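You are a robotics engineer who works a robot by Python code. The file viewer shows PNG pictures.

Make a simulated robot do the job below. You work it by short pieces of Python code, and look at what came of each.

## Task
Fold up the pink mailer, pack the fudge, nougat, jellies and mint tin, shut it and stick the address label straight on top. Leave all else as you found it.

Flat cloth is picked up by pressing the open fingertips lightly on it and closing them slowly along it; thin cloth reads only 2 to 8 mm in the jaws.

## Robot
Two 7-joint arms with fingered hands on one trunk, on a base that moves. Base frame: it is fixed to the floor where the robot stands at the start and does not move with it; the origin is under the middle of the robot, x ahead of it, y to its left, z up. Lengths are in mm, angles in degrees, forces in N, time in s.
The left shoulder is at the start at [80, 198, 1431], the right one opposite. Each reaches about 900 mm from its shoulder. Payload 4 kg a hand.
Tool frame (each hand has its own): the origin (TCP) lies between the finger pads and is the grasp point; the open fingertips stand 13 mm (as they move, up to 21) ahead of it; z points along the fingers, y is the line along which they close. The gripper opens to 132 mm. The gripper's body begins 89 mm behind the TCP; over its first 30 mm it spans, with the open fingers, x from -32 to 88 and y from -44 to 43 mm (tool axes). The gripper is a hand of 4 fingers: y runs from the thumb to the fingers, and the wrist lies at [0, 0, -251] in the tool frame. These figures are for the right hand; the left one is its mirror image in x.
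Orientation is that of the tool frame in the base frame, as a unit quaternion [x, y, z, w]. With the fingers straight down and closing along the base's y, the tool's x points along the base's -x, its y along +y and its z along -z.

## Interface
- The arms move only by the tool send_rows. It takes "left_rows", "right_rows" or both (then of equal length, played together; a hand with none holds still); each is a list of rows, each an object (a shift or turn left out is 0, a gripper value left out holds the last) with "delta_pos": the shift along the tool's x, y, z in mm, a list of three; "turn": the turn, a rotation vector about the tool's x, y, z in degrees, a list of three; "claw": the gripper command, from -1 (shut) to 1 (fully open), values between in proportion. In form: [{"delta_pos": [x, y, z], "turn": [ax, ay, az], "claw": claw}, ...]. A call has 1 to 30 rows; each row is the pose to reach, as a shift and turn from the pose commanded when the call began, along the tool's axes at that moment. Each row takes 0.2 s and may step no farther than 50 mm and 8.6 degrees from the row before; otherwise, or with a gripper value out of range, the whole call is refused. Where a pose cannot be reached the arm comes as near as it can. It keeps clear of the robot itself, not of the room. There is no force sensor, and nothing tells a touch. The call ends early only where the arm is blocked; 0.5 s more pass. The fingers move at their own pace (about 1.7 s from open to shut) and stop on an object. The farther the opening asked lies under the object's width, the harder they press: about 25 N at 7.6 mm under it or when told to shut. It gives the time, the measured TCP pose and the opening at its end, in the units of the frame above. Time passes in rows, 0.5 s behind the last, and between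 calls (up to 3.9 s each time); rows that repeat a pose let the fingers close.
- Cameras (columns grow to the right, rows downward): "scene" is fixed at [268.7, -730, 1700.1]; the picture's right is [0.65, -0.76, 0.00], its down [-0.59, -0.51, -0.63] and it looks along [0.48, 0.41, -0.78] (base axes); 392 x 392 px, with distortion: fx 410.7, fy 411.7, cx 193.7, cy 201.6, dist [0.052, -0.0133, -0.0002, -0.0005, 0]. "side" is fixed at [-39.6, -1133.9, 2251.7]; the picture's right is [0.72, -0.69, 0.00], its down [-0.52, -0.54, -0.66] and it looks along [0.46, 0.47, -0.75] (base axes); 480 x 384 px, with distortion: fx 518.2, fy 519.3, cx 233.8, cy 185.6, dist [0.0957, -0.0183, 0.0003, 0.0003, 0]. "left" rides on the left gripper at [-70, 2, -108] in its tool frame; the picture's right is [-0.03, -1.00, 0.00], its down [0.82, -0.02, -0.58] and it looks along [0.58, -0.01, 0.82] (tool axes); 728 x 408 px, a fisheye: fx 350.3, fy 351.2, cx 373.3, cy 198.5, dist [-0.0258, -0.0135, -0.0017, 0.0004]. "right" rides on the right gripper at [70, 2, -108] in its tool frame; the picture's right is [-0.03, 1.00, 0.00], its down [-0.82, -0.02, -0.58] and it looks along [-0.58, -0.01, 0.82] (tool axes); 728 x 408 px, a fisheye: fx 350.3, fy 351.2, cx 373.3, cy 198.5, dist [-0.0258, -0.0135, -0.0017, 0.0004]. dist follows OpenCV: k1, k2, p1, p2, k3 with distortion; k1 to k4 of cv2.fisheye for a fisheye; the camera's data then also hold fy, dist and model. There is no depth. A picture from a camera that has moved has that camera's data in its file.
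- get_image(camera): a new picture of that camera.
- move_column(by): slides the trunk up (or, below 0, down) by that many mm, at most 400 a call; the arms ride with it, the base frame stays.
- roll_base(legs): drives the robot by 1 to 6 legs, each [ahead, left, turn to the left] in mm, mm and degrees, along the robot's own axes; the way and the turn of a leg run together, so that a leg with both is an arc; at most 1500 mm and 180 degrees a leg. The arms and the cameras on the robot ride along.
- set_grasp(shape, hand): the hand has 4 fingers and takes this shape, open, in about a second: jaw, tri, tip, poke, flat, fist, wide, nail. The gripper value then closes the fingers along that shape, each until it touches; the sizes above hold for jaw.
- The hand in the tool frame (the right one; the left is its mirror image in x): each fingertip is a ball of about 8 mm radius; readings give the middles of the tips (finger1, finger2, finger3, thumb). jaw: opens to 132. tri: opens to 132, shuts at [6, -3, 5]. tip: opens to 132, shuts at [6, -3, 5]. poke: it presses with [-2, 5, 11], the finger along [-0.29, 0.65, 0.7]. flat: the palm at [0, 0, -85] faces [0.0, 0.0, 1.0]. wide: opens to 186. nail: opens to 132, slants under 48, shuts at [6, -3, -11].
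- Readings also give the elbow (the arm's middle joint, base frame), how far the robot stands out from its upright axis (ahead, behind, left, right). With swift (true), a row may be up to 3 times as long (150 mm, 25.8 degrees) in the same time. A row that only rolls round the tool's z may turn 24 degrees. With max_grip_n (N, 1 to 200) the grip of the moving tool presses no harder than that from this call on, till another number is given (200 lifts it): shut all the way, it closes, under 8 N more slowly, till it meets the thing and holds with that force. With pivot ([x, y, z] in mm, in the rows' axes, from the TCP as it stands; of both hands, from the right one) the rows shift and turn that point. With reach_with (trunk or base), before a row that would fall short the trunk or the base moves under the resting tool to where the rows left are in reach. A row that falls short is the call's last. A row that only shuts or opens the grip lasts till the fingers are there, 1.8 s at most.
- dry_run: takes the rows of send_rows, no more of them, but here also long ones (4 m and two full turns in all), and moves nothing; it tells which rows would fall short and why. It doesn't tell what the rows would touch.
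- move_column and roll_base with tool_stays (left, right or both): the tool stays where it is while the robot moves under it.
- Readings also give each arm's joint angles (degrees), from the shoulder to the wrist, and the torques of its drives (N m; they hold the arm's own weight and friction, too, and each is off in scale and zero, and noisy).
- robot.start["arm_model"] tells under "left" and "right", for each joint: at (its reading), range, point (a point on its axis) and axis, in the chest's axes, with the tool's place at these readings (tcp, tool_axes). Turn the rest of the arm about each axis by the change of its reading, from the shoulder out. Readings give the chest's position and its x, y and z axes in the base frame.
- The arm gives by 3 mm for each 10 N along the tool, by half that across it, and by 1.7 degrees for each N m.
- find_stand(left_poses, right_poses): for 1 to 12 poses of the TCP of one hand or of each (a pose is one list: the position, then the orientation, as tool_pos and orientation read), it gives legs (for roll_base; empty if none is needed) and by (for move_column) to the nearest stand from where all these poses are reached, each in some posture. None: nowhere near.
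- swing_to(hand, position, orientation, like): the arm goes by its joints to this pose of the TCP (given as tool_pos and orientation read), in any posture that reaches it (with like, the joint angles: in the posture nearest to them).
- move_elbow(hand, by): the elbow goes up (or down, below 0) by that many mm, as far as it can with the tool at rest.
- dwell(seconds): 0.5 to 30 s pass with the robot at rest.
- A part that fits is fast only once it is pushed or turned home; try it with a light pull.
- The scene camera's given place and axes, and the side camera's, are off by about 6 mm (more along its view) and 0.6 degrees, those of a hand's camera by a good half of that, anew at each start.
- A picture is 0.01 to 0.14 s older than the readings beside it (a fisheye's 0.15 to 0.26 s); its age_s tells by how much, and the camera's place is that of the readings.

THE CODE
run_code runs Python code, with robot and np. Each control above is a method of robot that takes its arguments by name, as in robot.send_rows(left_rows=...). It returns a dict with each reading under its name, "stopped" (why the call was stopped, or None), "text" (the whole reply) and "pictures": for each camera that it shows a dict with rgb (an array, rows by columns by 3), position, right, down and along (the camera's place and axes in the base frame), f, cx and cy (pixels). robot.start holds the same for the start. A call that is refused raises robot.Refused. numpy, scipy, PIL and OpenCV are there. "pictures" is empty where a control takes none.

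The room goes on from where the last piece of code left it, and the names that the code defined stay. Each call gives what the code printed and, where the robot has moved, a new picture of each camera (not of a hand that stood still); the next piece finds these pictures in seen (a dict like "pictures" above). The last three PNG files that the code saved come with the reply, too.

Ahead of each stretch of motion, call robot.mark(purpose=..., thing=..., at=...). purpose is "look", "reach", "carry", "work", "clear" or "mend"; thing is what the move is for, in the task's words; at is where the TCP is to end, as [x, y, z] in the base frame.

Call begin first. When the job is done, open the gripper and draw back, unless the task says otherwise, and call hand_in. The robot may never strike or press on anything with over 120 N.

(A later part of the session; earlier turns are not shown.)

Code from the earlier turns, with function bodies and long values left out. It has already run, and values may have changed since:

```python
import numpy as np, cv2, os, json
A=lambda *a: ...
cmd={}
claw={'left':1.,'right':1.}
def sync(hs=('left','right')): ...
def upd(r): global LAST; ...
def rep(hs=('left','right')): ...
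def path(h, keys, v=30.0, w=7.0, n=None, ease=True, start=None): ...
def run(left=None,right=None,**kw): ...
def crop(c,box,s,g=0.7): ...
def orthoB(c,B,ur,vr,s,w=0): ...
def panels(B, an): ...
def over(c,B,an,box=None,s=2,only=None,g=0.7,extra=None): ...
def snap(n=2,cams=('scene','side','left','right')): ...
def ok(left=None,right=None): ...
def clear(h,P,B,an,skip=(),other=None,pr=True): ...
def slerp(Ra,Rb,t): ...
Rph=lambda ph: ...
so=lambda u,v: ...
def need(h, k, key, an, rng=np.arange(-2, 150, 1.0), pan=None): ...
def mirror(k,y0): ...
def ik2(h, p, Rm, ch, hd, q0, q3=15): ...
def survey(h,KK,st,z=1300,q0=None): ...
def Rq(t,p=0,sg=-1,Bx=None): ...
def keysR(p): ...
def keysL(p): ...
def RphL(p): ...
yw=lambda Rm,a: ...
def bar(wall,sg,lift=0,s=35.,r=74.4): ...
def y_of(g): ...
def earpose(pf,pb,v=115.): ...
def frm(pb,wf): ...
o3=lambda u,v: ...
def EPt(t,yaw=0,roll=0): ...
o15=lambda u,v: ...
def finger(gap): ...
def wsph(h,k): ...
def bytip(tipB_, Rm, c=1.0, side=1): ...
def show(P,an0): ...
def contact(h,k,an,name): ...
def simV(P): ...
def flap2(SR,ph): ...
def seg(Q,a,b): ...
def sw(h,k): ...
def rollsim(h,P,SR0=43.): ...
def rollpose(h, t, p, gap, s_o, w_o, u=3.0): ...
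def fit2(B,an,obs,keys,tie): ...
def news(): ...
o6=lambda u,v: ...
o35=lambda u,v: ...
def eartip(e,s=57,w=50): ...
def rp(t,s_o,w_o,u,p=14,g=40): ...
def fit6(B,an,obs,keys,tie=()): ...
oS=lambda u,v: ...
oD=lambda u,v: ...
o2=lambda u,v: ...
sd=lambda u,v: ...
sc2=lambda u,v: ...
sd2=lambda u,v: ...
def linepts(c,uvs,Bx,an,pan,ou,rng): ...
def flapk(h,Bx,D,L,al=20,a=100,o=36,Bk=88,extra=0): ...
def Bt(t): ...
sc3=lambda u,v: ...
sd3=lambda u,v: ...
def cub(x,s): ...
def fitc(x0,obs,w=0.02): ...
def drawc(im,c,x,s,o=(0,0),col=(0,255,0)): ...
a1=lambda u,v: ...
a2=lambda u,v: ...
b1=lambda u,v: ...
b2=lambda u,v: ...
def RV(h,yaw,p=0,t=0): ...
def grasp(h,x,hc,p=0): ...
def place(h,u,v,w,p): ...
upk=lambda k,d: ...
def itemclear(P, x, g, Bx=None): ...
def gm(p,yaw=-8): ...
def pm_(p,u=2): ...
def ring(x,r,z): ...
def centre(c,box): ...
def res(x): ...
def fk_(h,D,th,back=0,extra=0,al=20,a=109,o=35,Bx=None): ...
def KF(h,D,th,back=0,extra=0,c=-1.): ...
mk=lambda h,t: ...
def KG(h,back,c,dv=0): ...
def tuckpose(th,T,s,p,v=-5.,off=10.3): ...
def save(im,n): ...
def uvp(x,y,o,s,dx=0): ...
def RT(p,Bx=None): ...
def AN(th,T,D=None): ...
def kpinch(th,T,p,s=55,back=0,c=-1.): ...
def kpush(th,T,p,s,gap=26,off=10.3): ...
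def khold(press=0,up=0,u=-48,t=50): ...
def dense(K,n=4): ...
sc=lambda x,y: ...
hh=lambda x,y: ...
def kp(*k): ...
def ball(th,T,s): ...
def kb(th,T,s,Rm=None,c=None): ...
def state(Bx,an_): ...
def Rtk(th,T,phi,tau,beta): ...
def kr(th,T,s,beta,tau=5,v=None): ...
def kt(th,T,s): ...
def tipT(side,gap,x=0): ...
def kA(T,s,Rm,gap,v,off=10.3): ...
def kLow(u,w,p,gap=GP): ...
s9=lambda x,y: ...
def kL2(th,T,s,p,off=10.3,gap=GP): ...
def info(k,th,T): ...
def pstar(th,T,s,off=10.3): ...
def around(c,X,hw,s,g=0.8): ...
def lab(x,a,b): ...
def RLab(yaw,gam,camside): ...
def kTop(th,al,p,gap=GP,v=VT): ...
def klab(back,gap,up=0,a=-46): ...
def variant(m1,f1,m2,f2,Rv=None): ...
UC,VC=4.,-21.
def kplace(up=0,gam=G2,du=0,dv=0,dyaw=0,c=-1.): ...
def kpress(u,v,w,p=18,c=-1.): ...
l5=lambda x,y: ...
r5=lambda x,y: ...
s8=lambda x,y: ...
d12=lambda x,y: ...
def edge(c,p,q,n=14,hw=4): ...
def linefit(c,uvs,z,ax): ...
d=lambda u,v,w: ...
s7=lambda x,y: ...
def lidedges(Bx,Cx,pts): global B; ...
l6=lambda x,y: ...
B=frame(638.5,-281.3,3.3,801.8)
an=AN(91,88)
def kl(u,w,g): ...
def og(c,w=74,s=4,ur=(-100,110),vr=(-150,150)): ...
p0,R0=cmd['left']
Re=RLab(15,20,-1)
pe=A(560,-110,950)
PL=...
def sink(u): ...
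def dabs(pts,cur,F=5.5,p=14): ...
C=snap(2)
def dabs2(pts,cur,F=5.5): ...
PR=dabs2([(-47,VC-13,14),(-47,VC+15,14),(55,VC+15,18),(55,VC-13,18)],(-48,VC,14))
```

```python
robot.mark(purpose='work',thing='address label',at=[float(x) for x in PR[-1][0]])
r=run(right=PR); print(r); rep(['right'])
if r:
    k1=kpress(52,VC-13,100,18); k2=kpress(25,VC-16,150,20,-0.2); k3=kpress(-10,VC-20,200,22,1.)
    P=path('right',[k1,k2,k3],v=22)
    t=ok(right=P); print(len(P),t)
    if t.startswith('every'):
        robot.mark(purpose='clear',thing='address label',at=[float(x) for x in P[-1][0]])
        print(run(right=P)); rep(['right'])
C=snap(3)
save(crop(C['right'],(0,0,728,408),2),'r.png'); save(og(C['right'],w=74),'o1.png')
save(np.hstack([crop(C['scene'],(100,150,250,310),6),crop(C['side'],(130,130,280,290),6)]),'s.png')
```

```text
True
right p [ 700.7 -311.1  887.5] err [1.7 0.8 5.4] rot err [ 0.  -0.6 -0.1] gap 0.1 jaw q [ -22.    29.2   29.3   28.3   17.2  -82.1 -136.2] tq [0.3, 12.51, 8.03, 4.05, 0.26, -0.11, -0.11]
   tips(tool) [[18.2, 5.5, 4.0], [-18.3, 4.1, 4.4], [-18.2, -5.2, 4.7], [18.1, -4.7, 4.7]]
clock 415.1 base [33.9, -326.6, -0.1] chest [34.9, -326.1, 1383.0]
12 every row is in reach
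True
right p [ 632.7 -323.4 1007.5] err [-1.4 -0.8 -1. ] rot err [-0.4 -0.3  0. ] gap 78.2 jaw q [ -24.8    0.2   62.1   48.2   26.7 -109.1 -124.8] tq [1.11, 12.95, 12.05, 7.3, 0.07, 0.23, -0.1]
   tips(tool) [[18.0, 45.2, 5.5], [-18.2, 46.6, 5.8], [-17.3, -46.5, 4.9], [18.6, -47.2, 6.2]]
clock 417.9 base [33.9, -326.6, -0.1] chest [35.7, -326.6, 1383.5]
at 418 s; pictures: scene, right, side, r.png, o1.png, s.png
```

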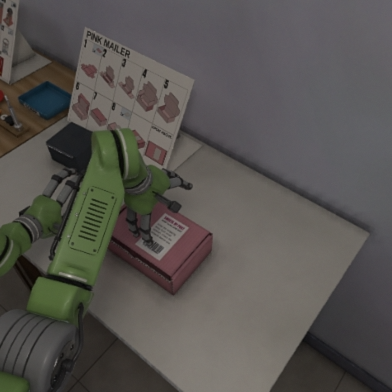

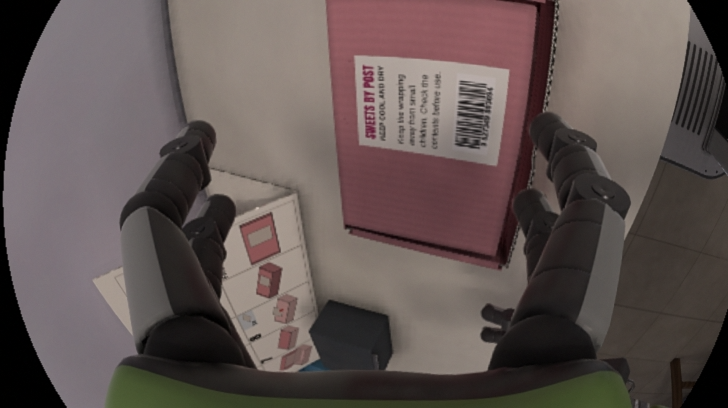

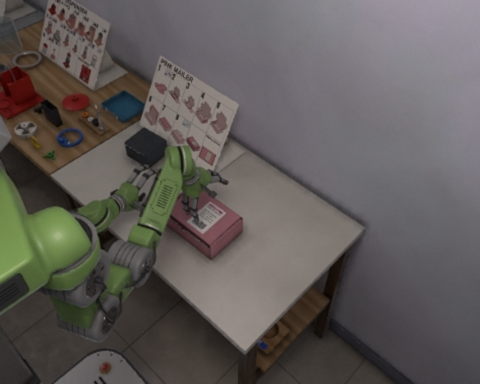

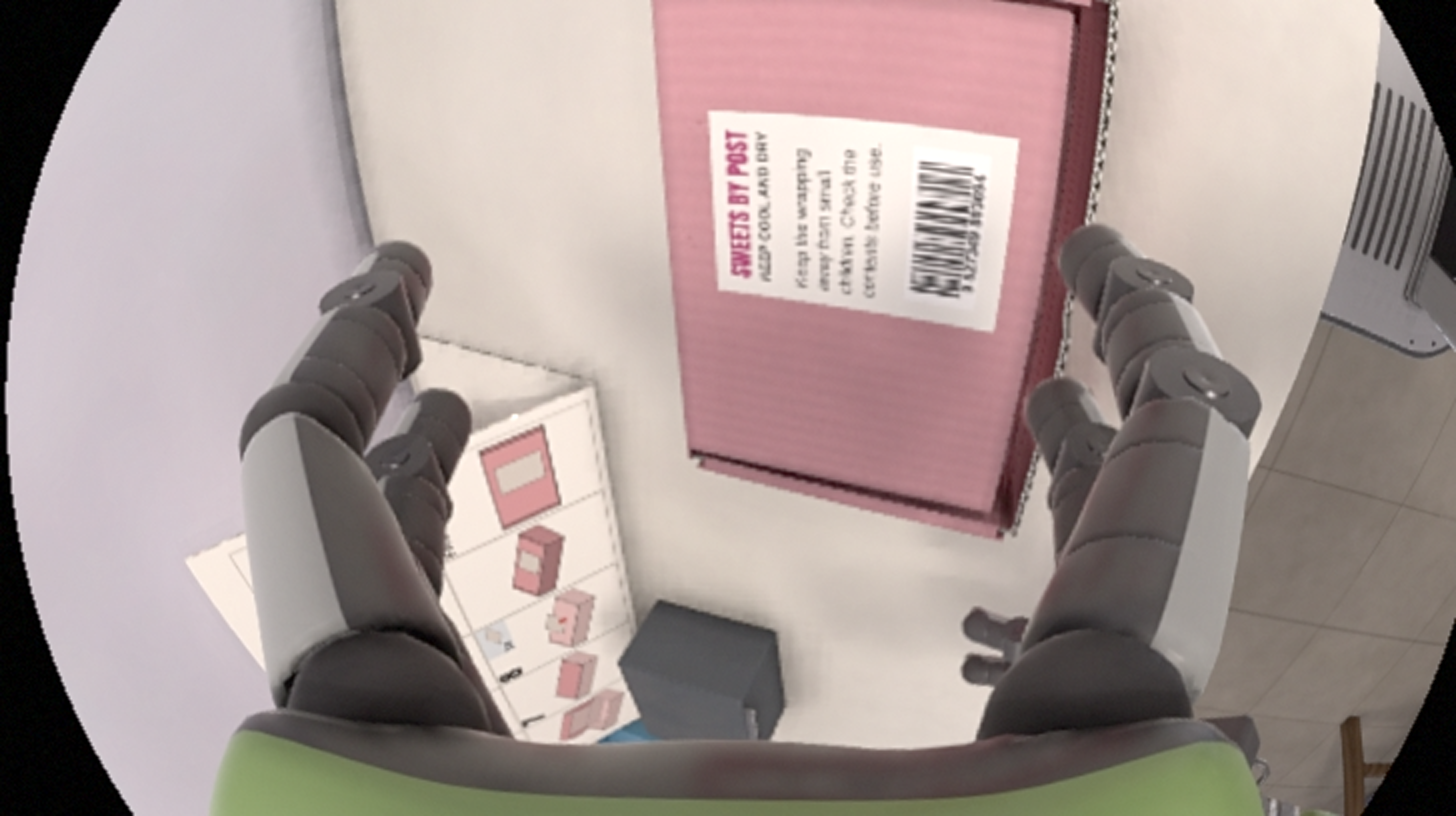

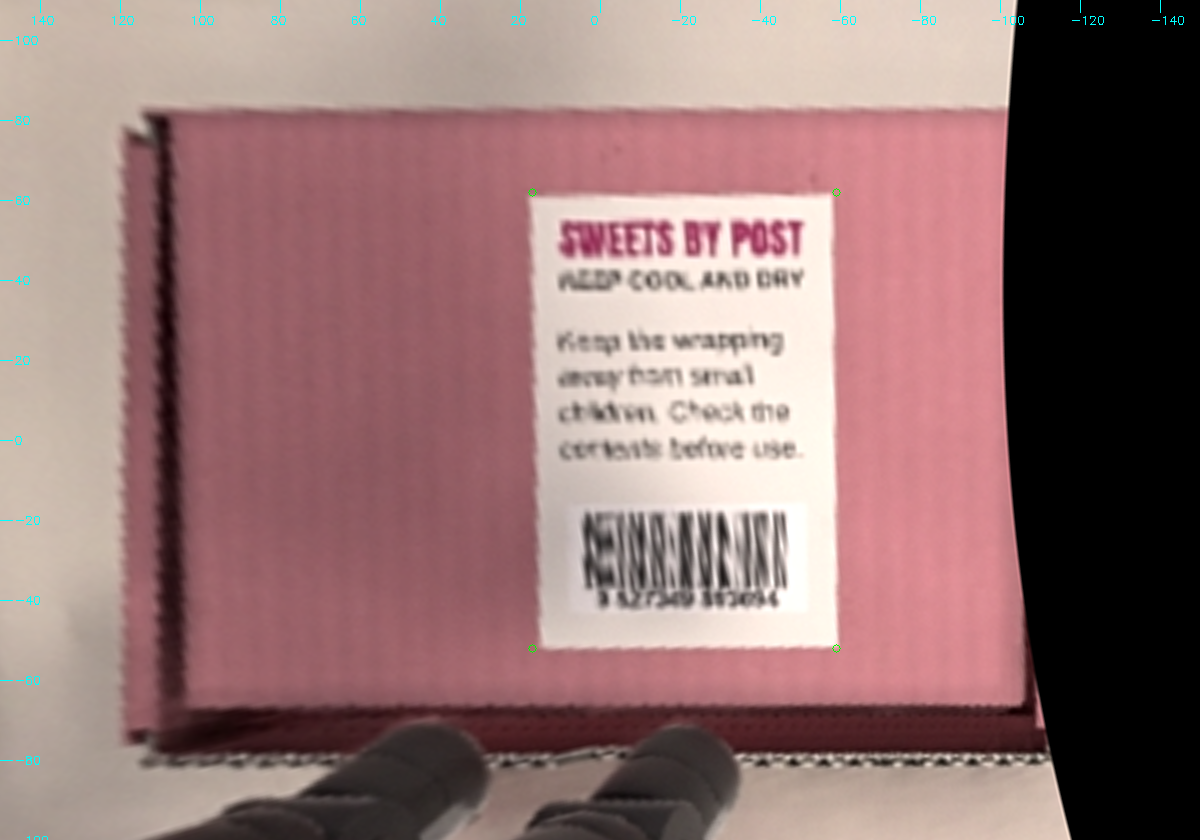

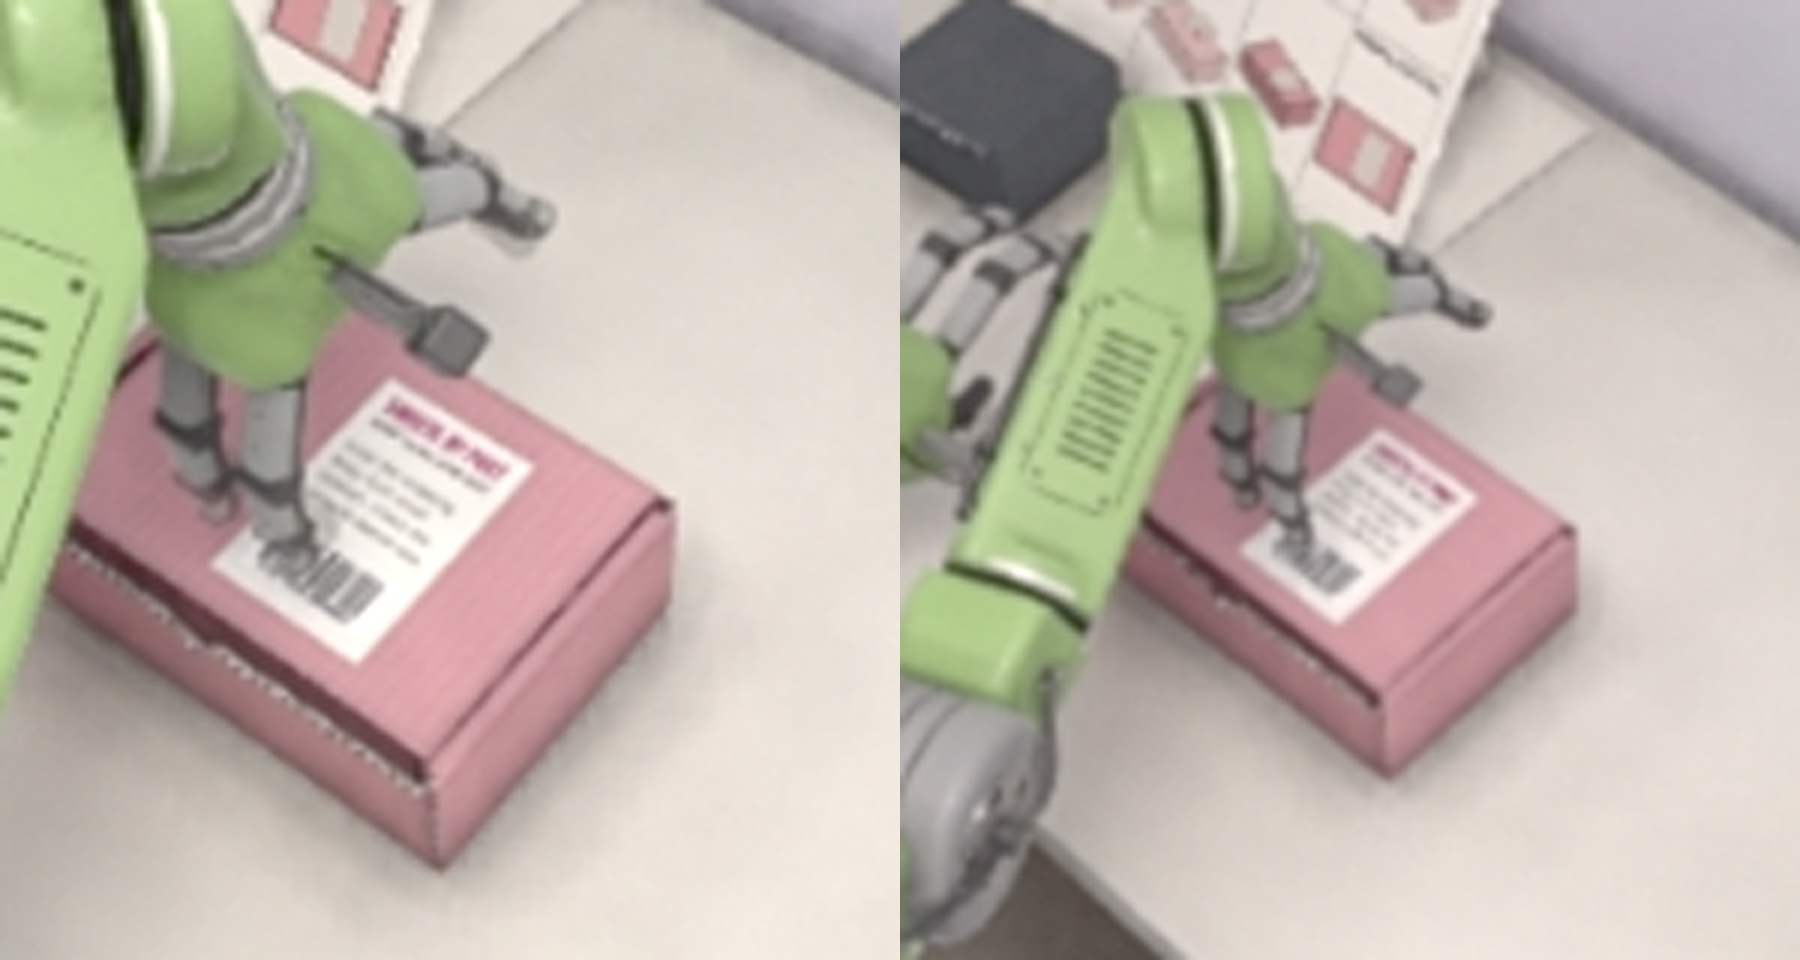

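```python
im=orthoB(C['right'],B,(-100,110),(-150,150),4,74).astype(float)
g=cv2.GaussianBlur(im[...,1],(0,0),1.5)
def ed(axis,pos,rng,half=14):
    pts=[]
    for t in np.arange(rng[0],rng[1],1.):
        if axis=='u':   # edge at constant u, t runs along v
            x=int((150-t)*4); y=int((110-pos)*4); pr=g[y-half:y+half+1,x]; d=np.abs(np.gradient(pr))**3; pts.append((t,110-(y-half+(d*np.arange(len(d))).sum()/d.sum())/4))
        else:
            y=int((110-t)*4); x=int((150-pos)*4); pr=g[y,x-half:x+half+1]; d=np.abs(np.gradient(pr))**3; pts.append((t,150-(x-half+(d*np.arange(len(d))).sum()/d.sum())/4))
    pts=np.array(pts); a,b=np.polyfit(pts[:,0],pts[:,1],1); return round(float(np.degrees(np.arctan(a))),2),round(float(pts[:,1].mean()),1)
print('lid back',ed('u',83,(-90,95)),'lid front',ed('u',-66.5,(-95,95),8))
print('label far',ed('u',61.5,(-54,12)),'near',ed('u',-52,(-54,12)),'left',ed('v',16,(-46,56)),'right',ed('v',-59,(-46,56)))
s0=robot.start['pictures']
save(np.vstack([np.hstack([crop(s0['scene'],(0,0,392,392),2),crop(C['scene'],(0,0,392,392),2)])]),'a.png')
save(np.hstack([crop(s0['side'],(0,0,480,384),2),crop(C['side'],(0,0,480,384),2)]),'b.png')
save(over(C['scene'],B,an,(100,160,240,310),6),'c.png')
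```

```text
lid back (-0.05, 82.9) lid front (-0.19, -66.4)
label far (-0.19, 61.2) near (-0.32, -51.8) left (1.18, 16.3) right (0.67, -58.6)
at 418 s; pictures: a.png, b.png, c.png
```

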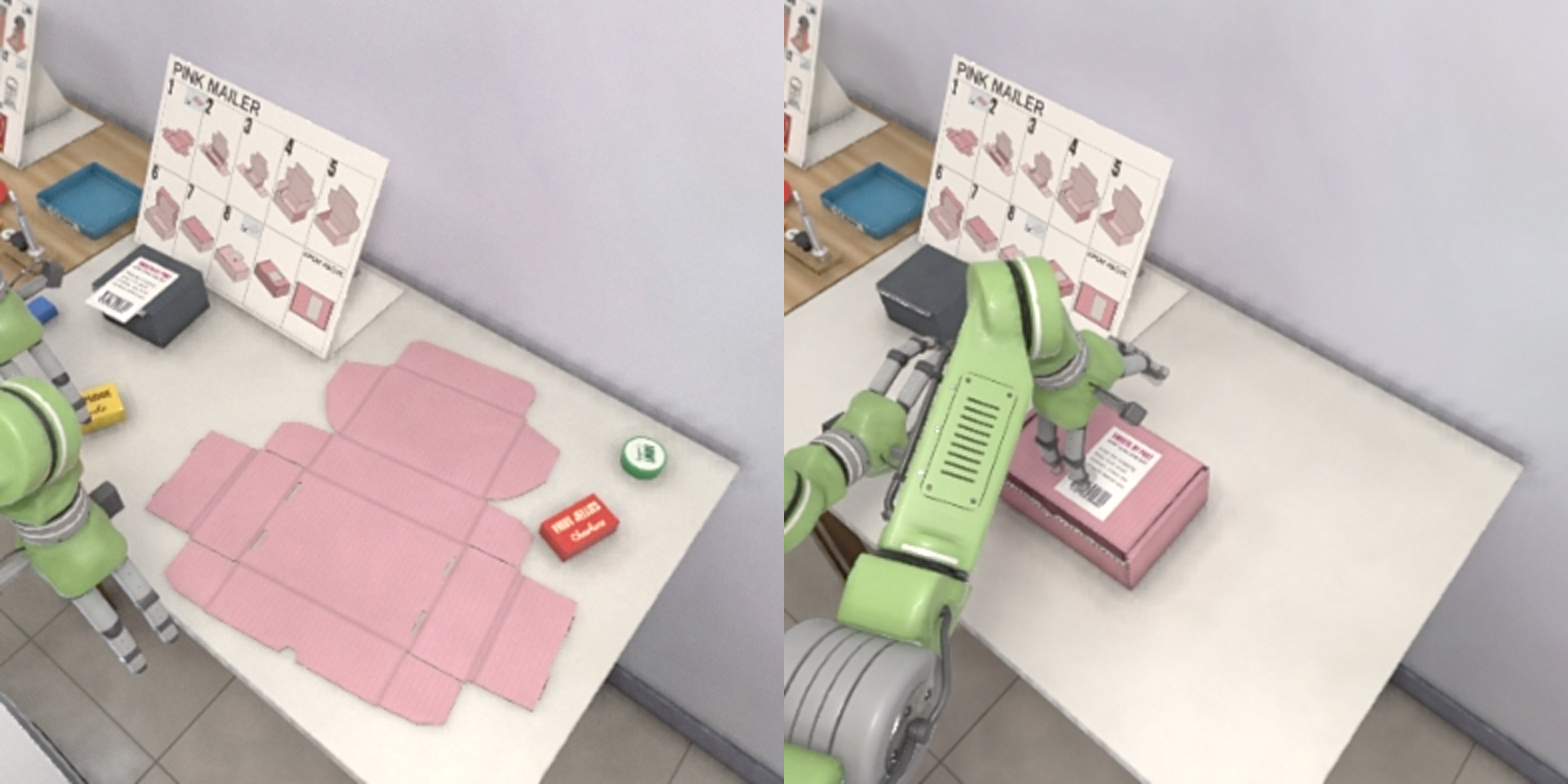

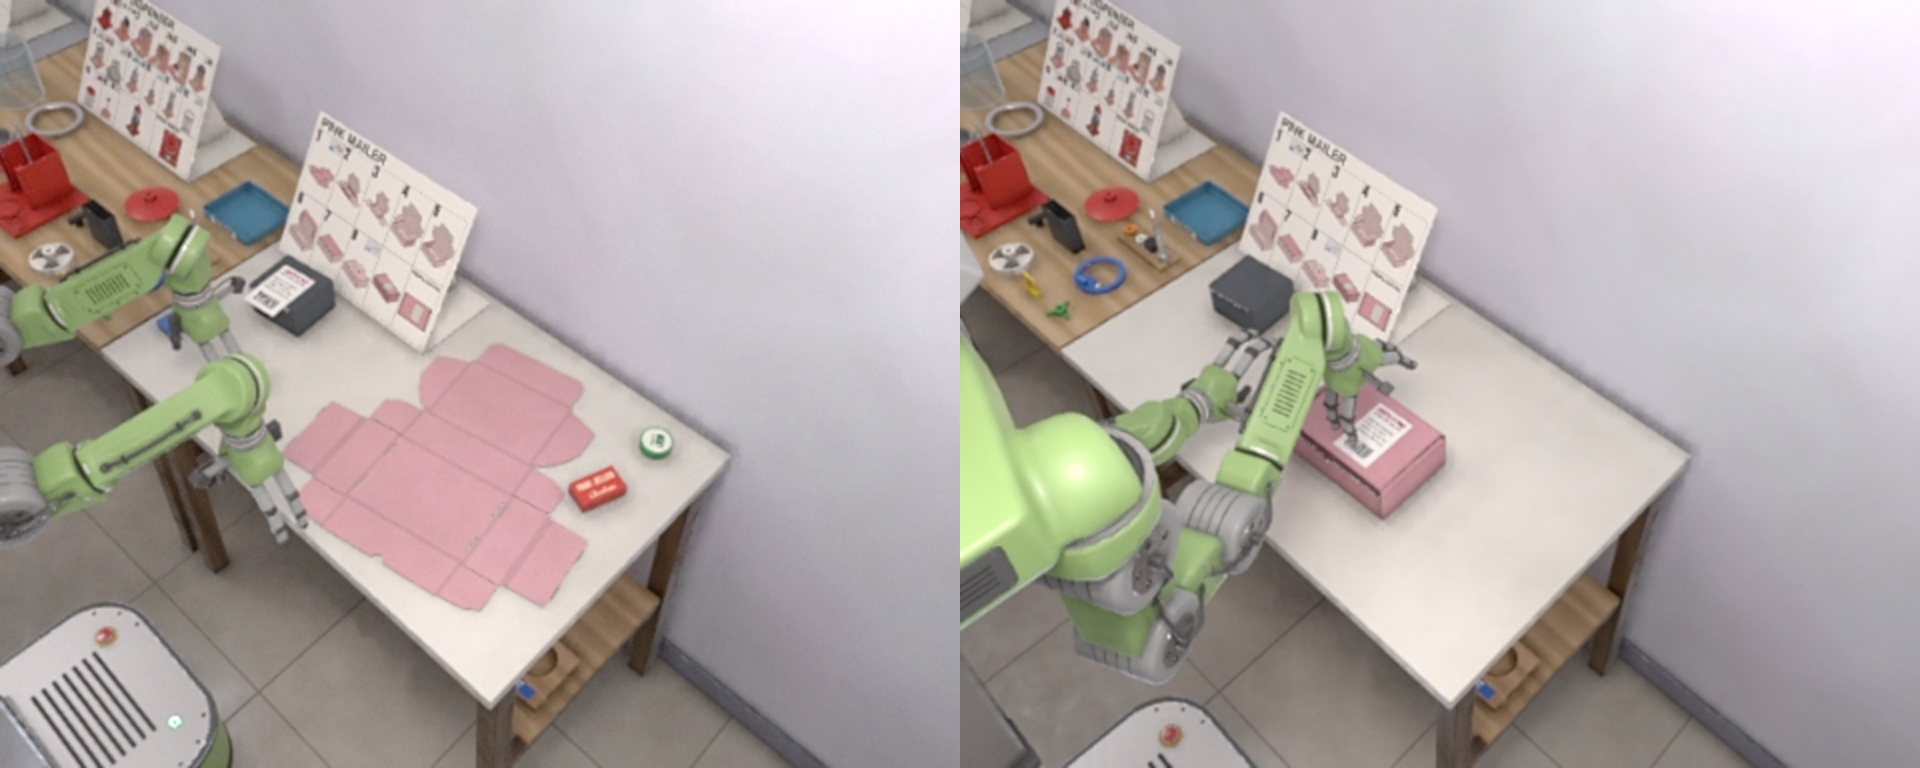

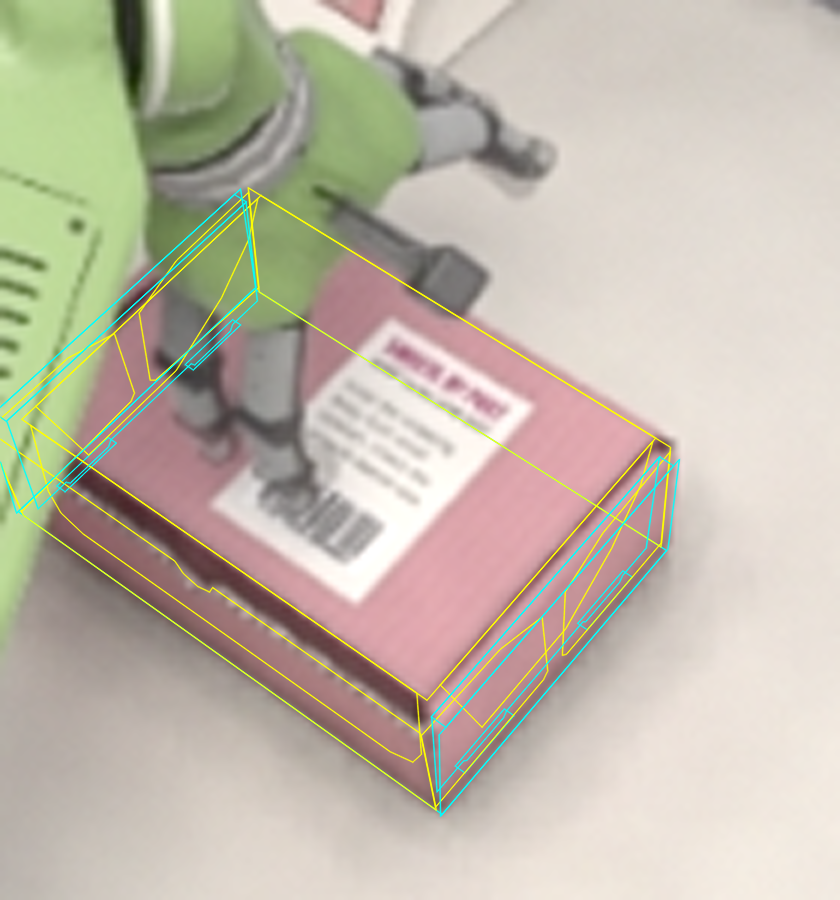

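```python
pr=cmd['right'][0]+A(0,0,90)
robot.mark(purpose='clear',thing='pink mailer',at=[float(x) for x in pr])
r=upd(robot.move_column(by=90)); print(r['stopped']); sync(); rep()
C=snap(2)
save(np.hstack([crop(C['scene'],(100,150,250,310),6),crop(C['side'],(130,130,280,290),6)]),'s.png'); save(og(C['right'],w=74),'o1.png')
```

```text
None
left p [ 561.5 -108.8  993.6] err [0. 0. 0.] rot err [0. 0. 0.] gap 88.5 wide q [ -11.2  -52.    59.5   74.9  110.1   32.6 -120.9] tq [0.88, 2.33, 5.85, 4.23, -0.14, -0.46, 0.1]
   tips(tool) [[-17.9, 54.5, 5.9], [17.8, 55.4, 5.4], [18.7, -53.6, 5.1], [-18.3, -53.7, 5.1]]
right p [ 633.2 -323.6 1051.7] err [0. 0. 0.] rot err [0. 0. 0.] gap 130.6 jaw q [ -24.8    0.7   61.7   49.    27.3 -110.3 -124.4] tq [0.76, 12.12, 12.4, 7.44, -0.07, 0.2, -0.1]
   tips(tool) [[17.2, 73.8, 5.3], [-18.2, 74.5, 5.3], [-18.9, -73.8, 4.9], [18.5, -74.4, 4.7]]
clock 420.4 base [33.9, -326.6, -0.1] chest [36.4, -326.6, 1422.4]
at 420 s; pictures: scene, right, left, side, s.png, o1.png
```

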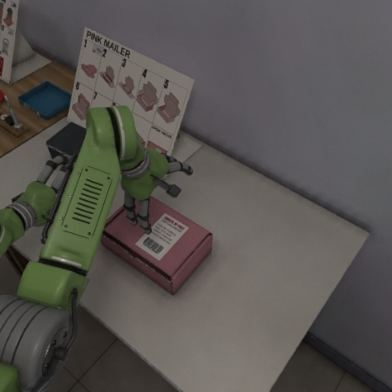

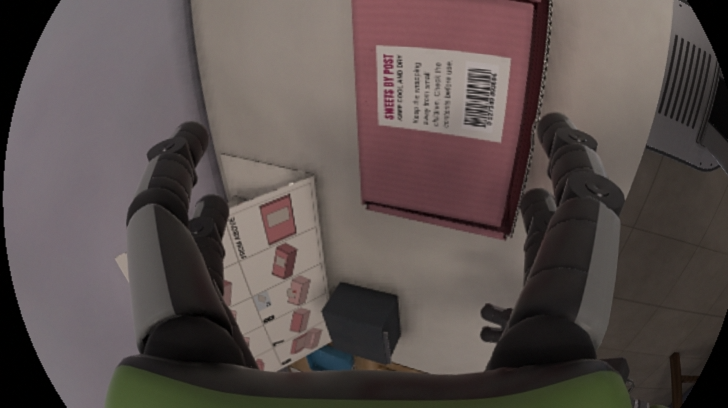

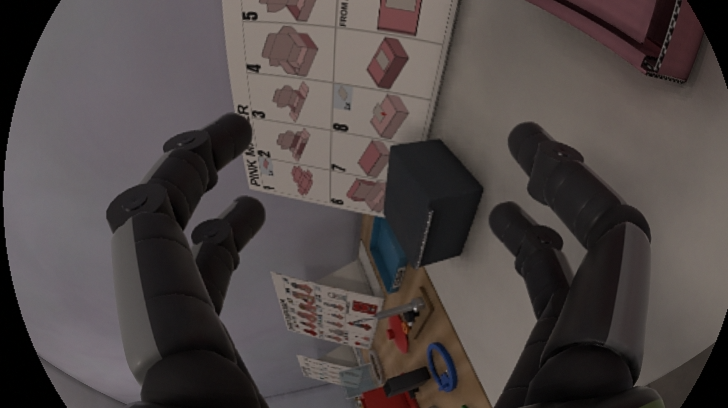

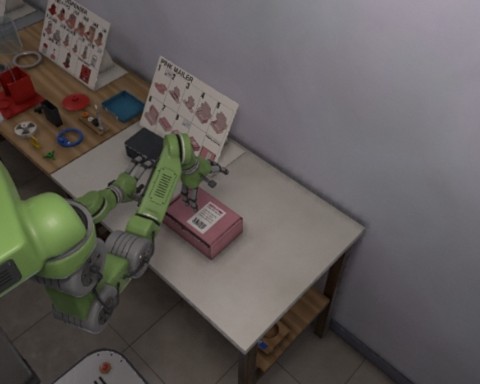

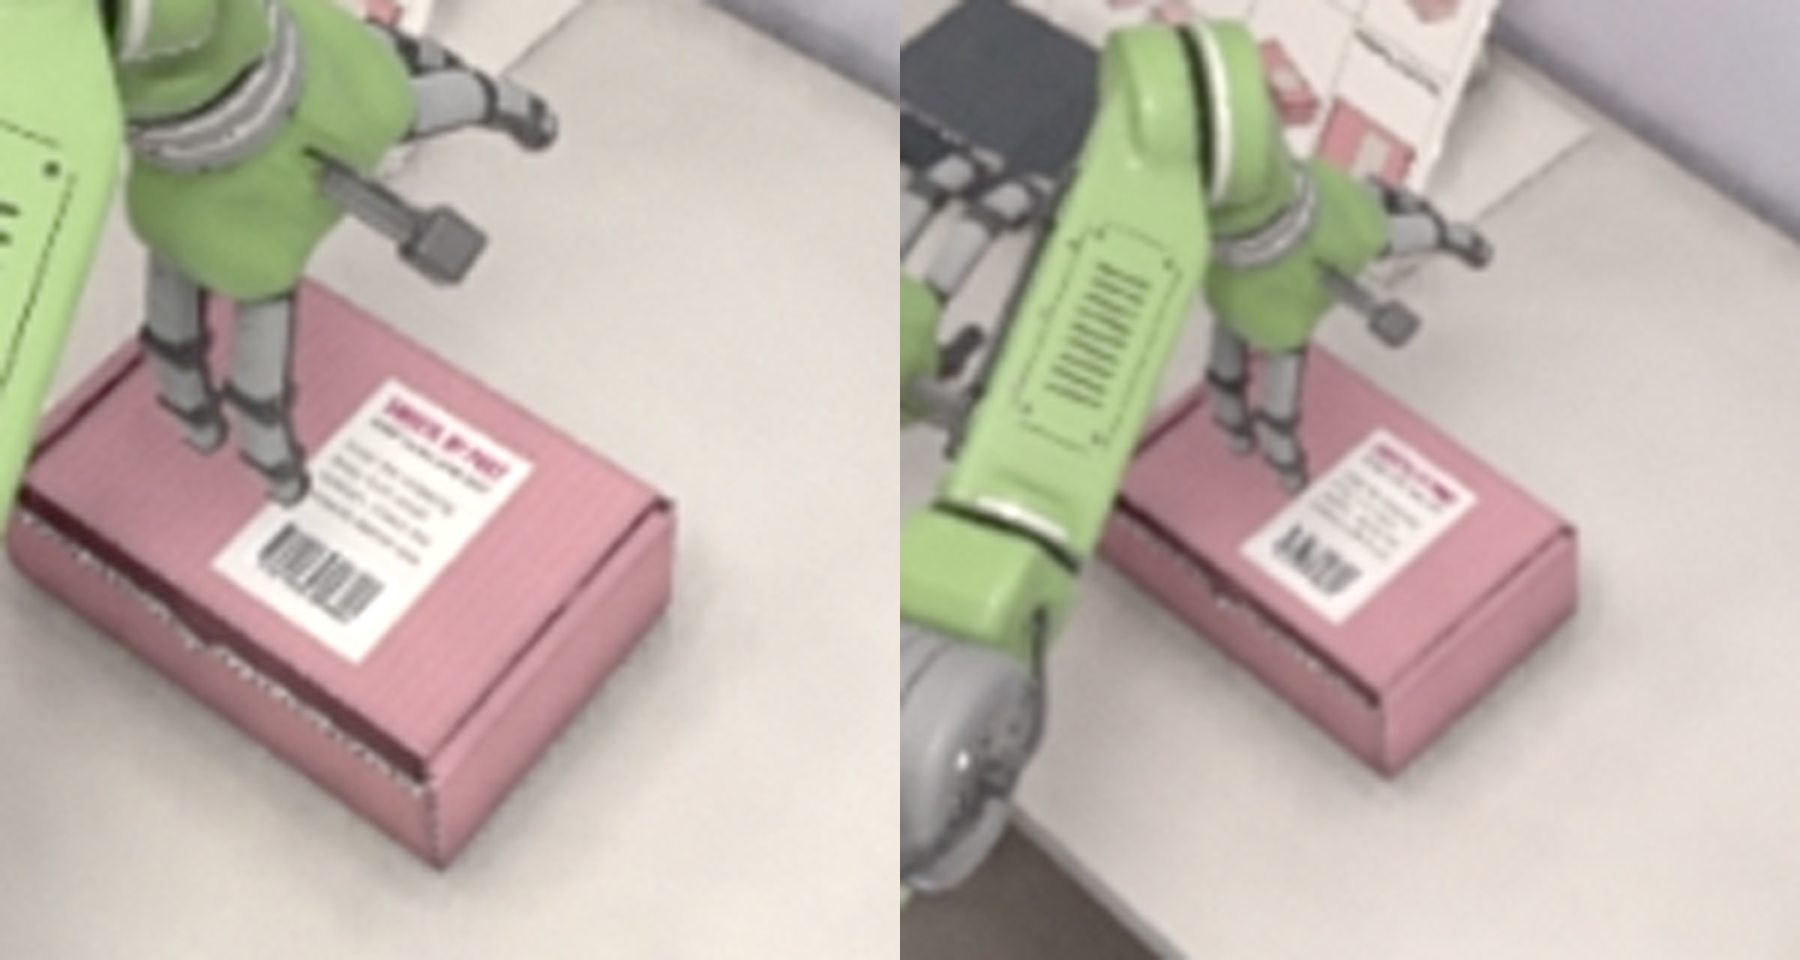

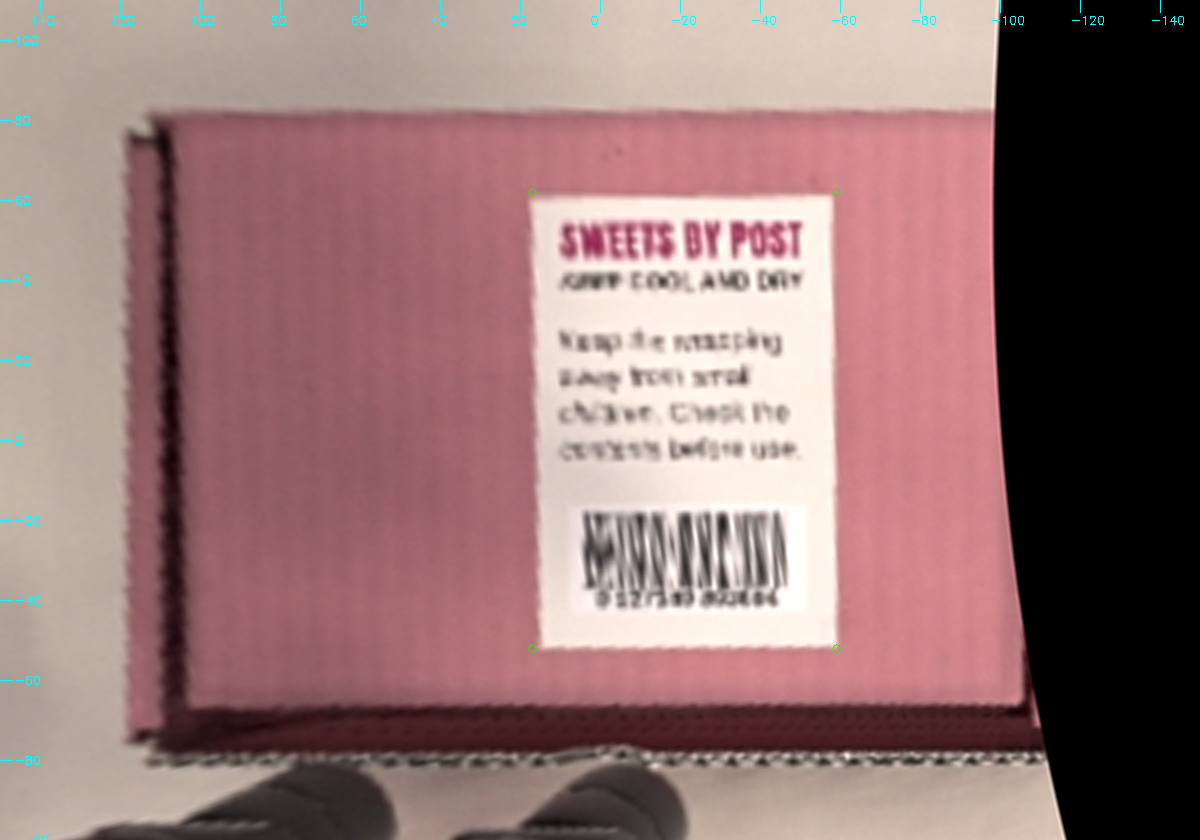

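Request:
hand_in()

```text
Handed in.
```

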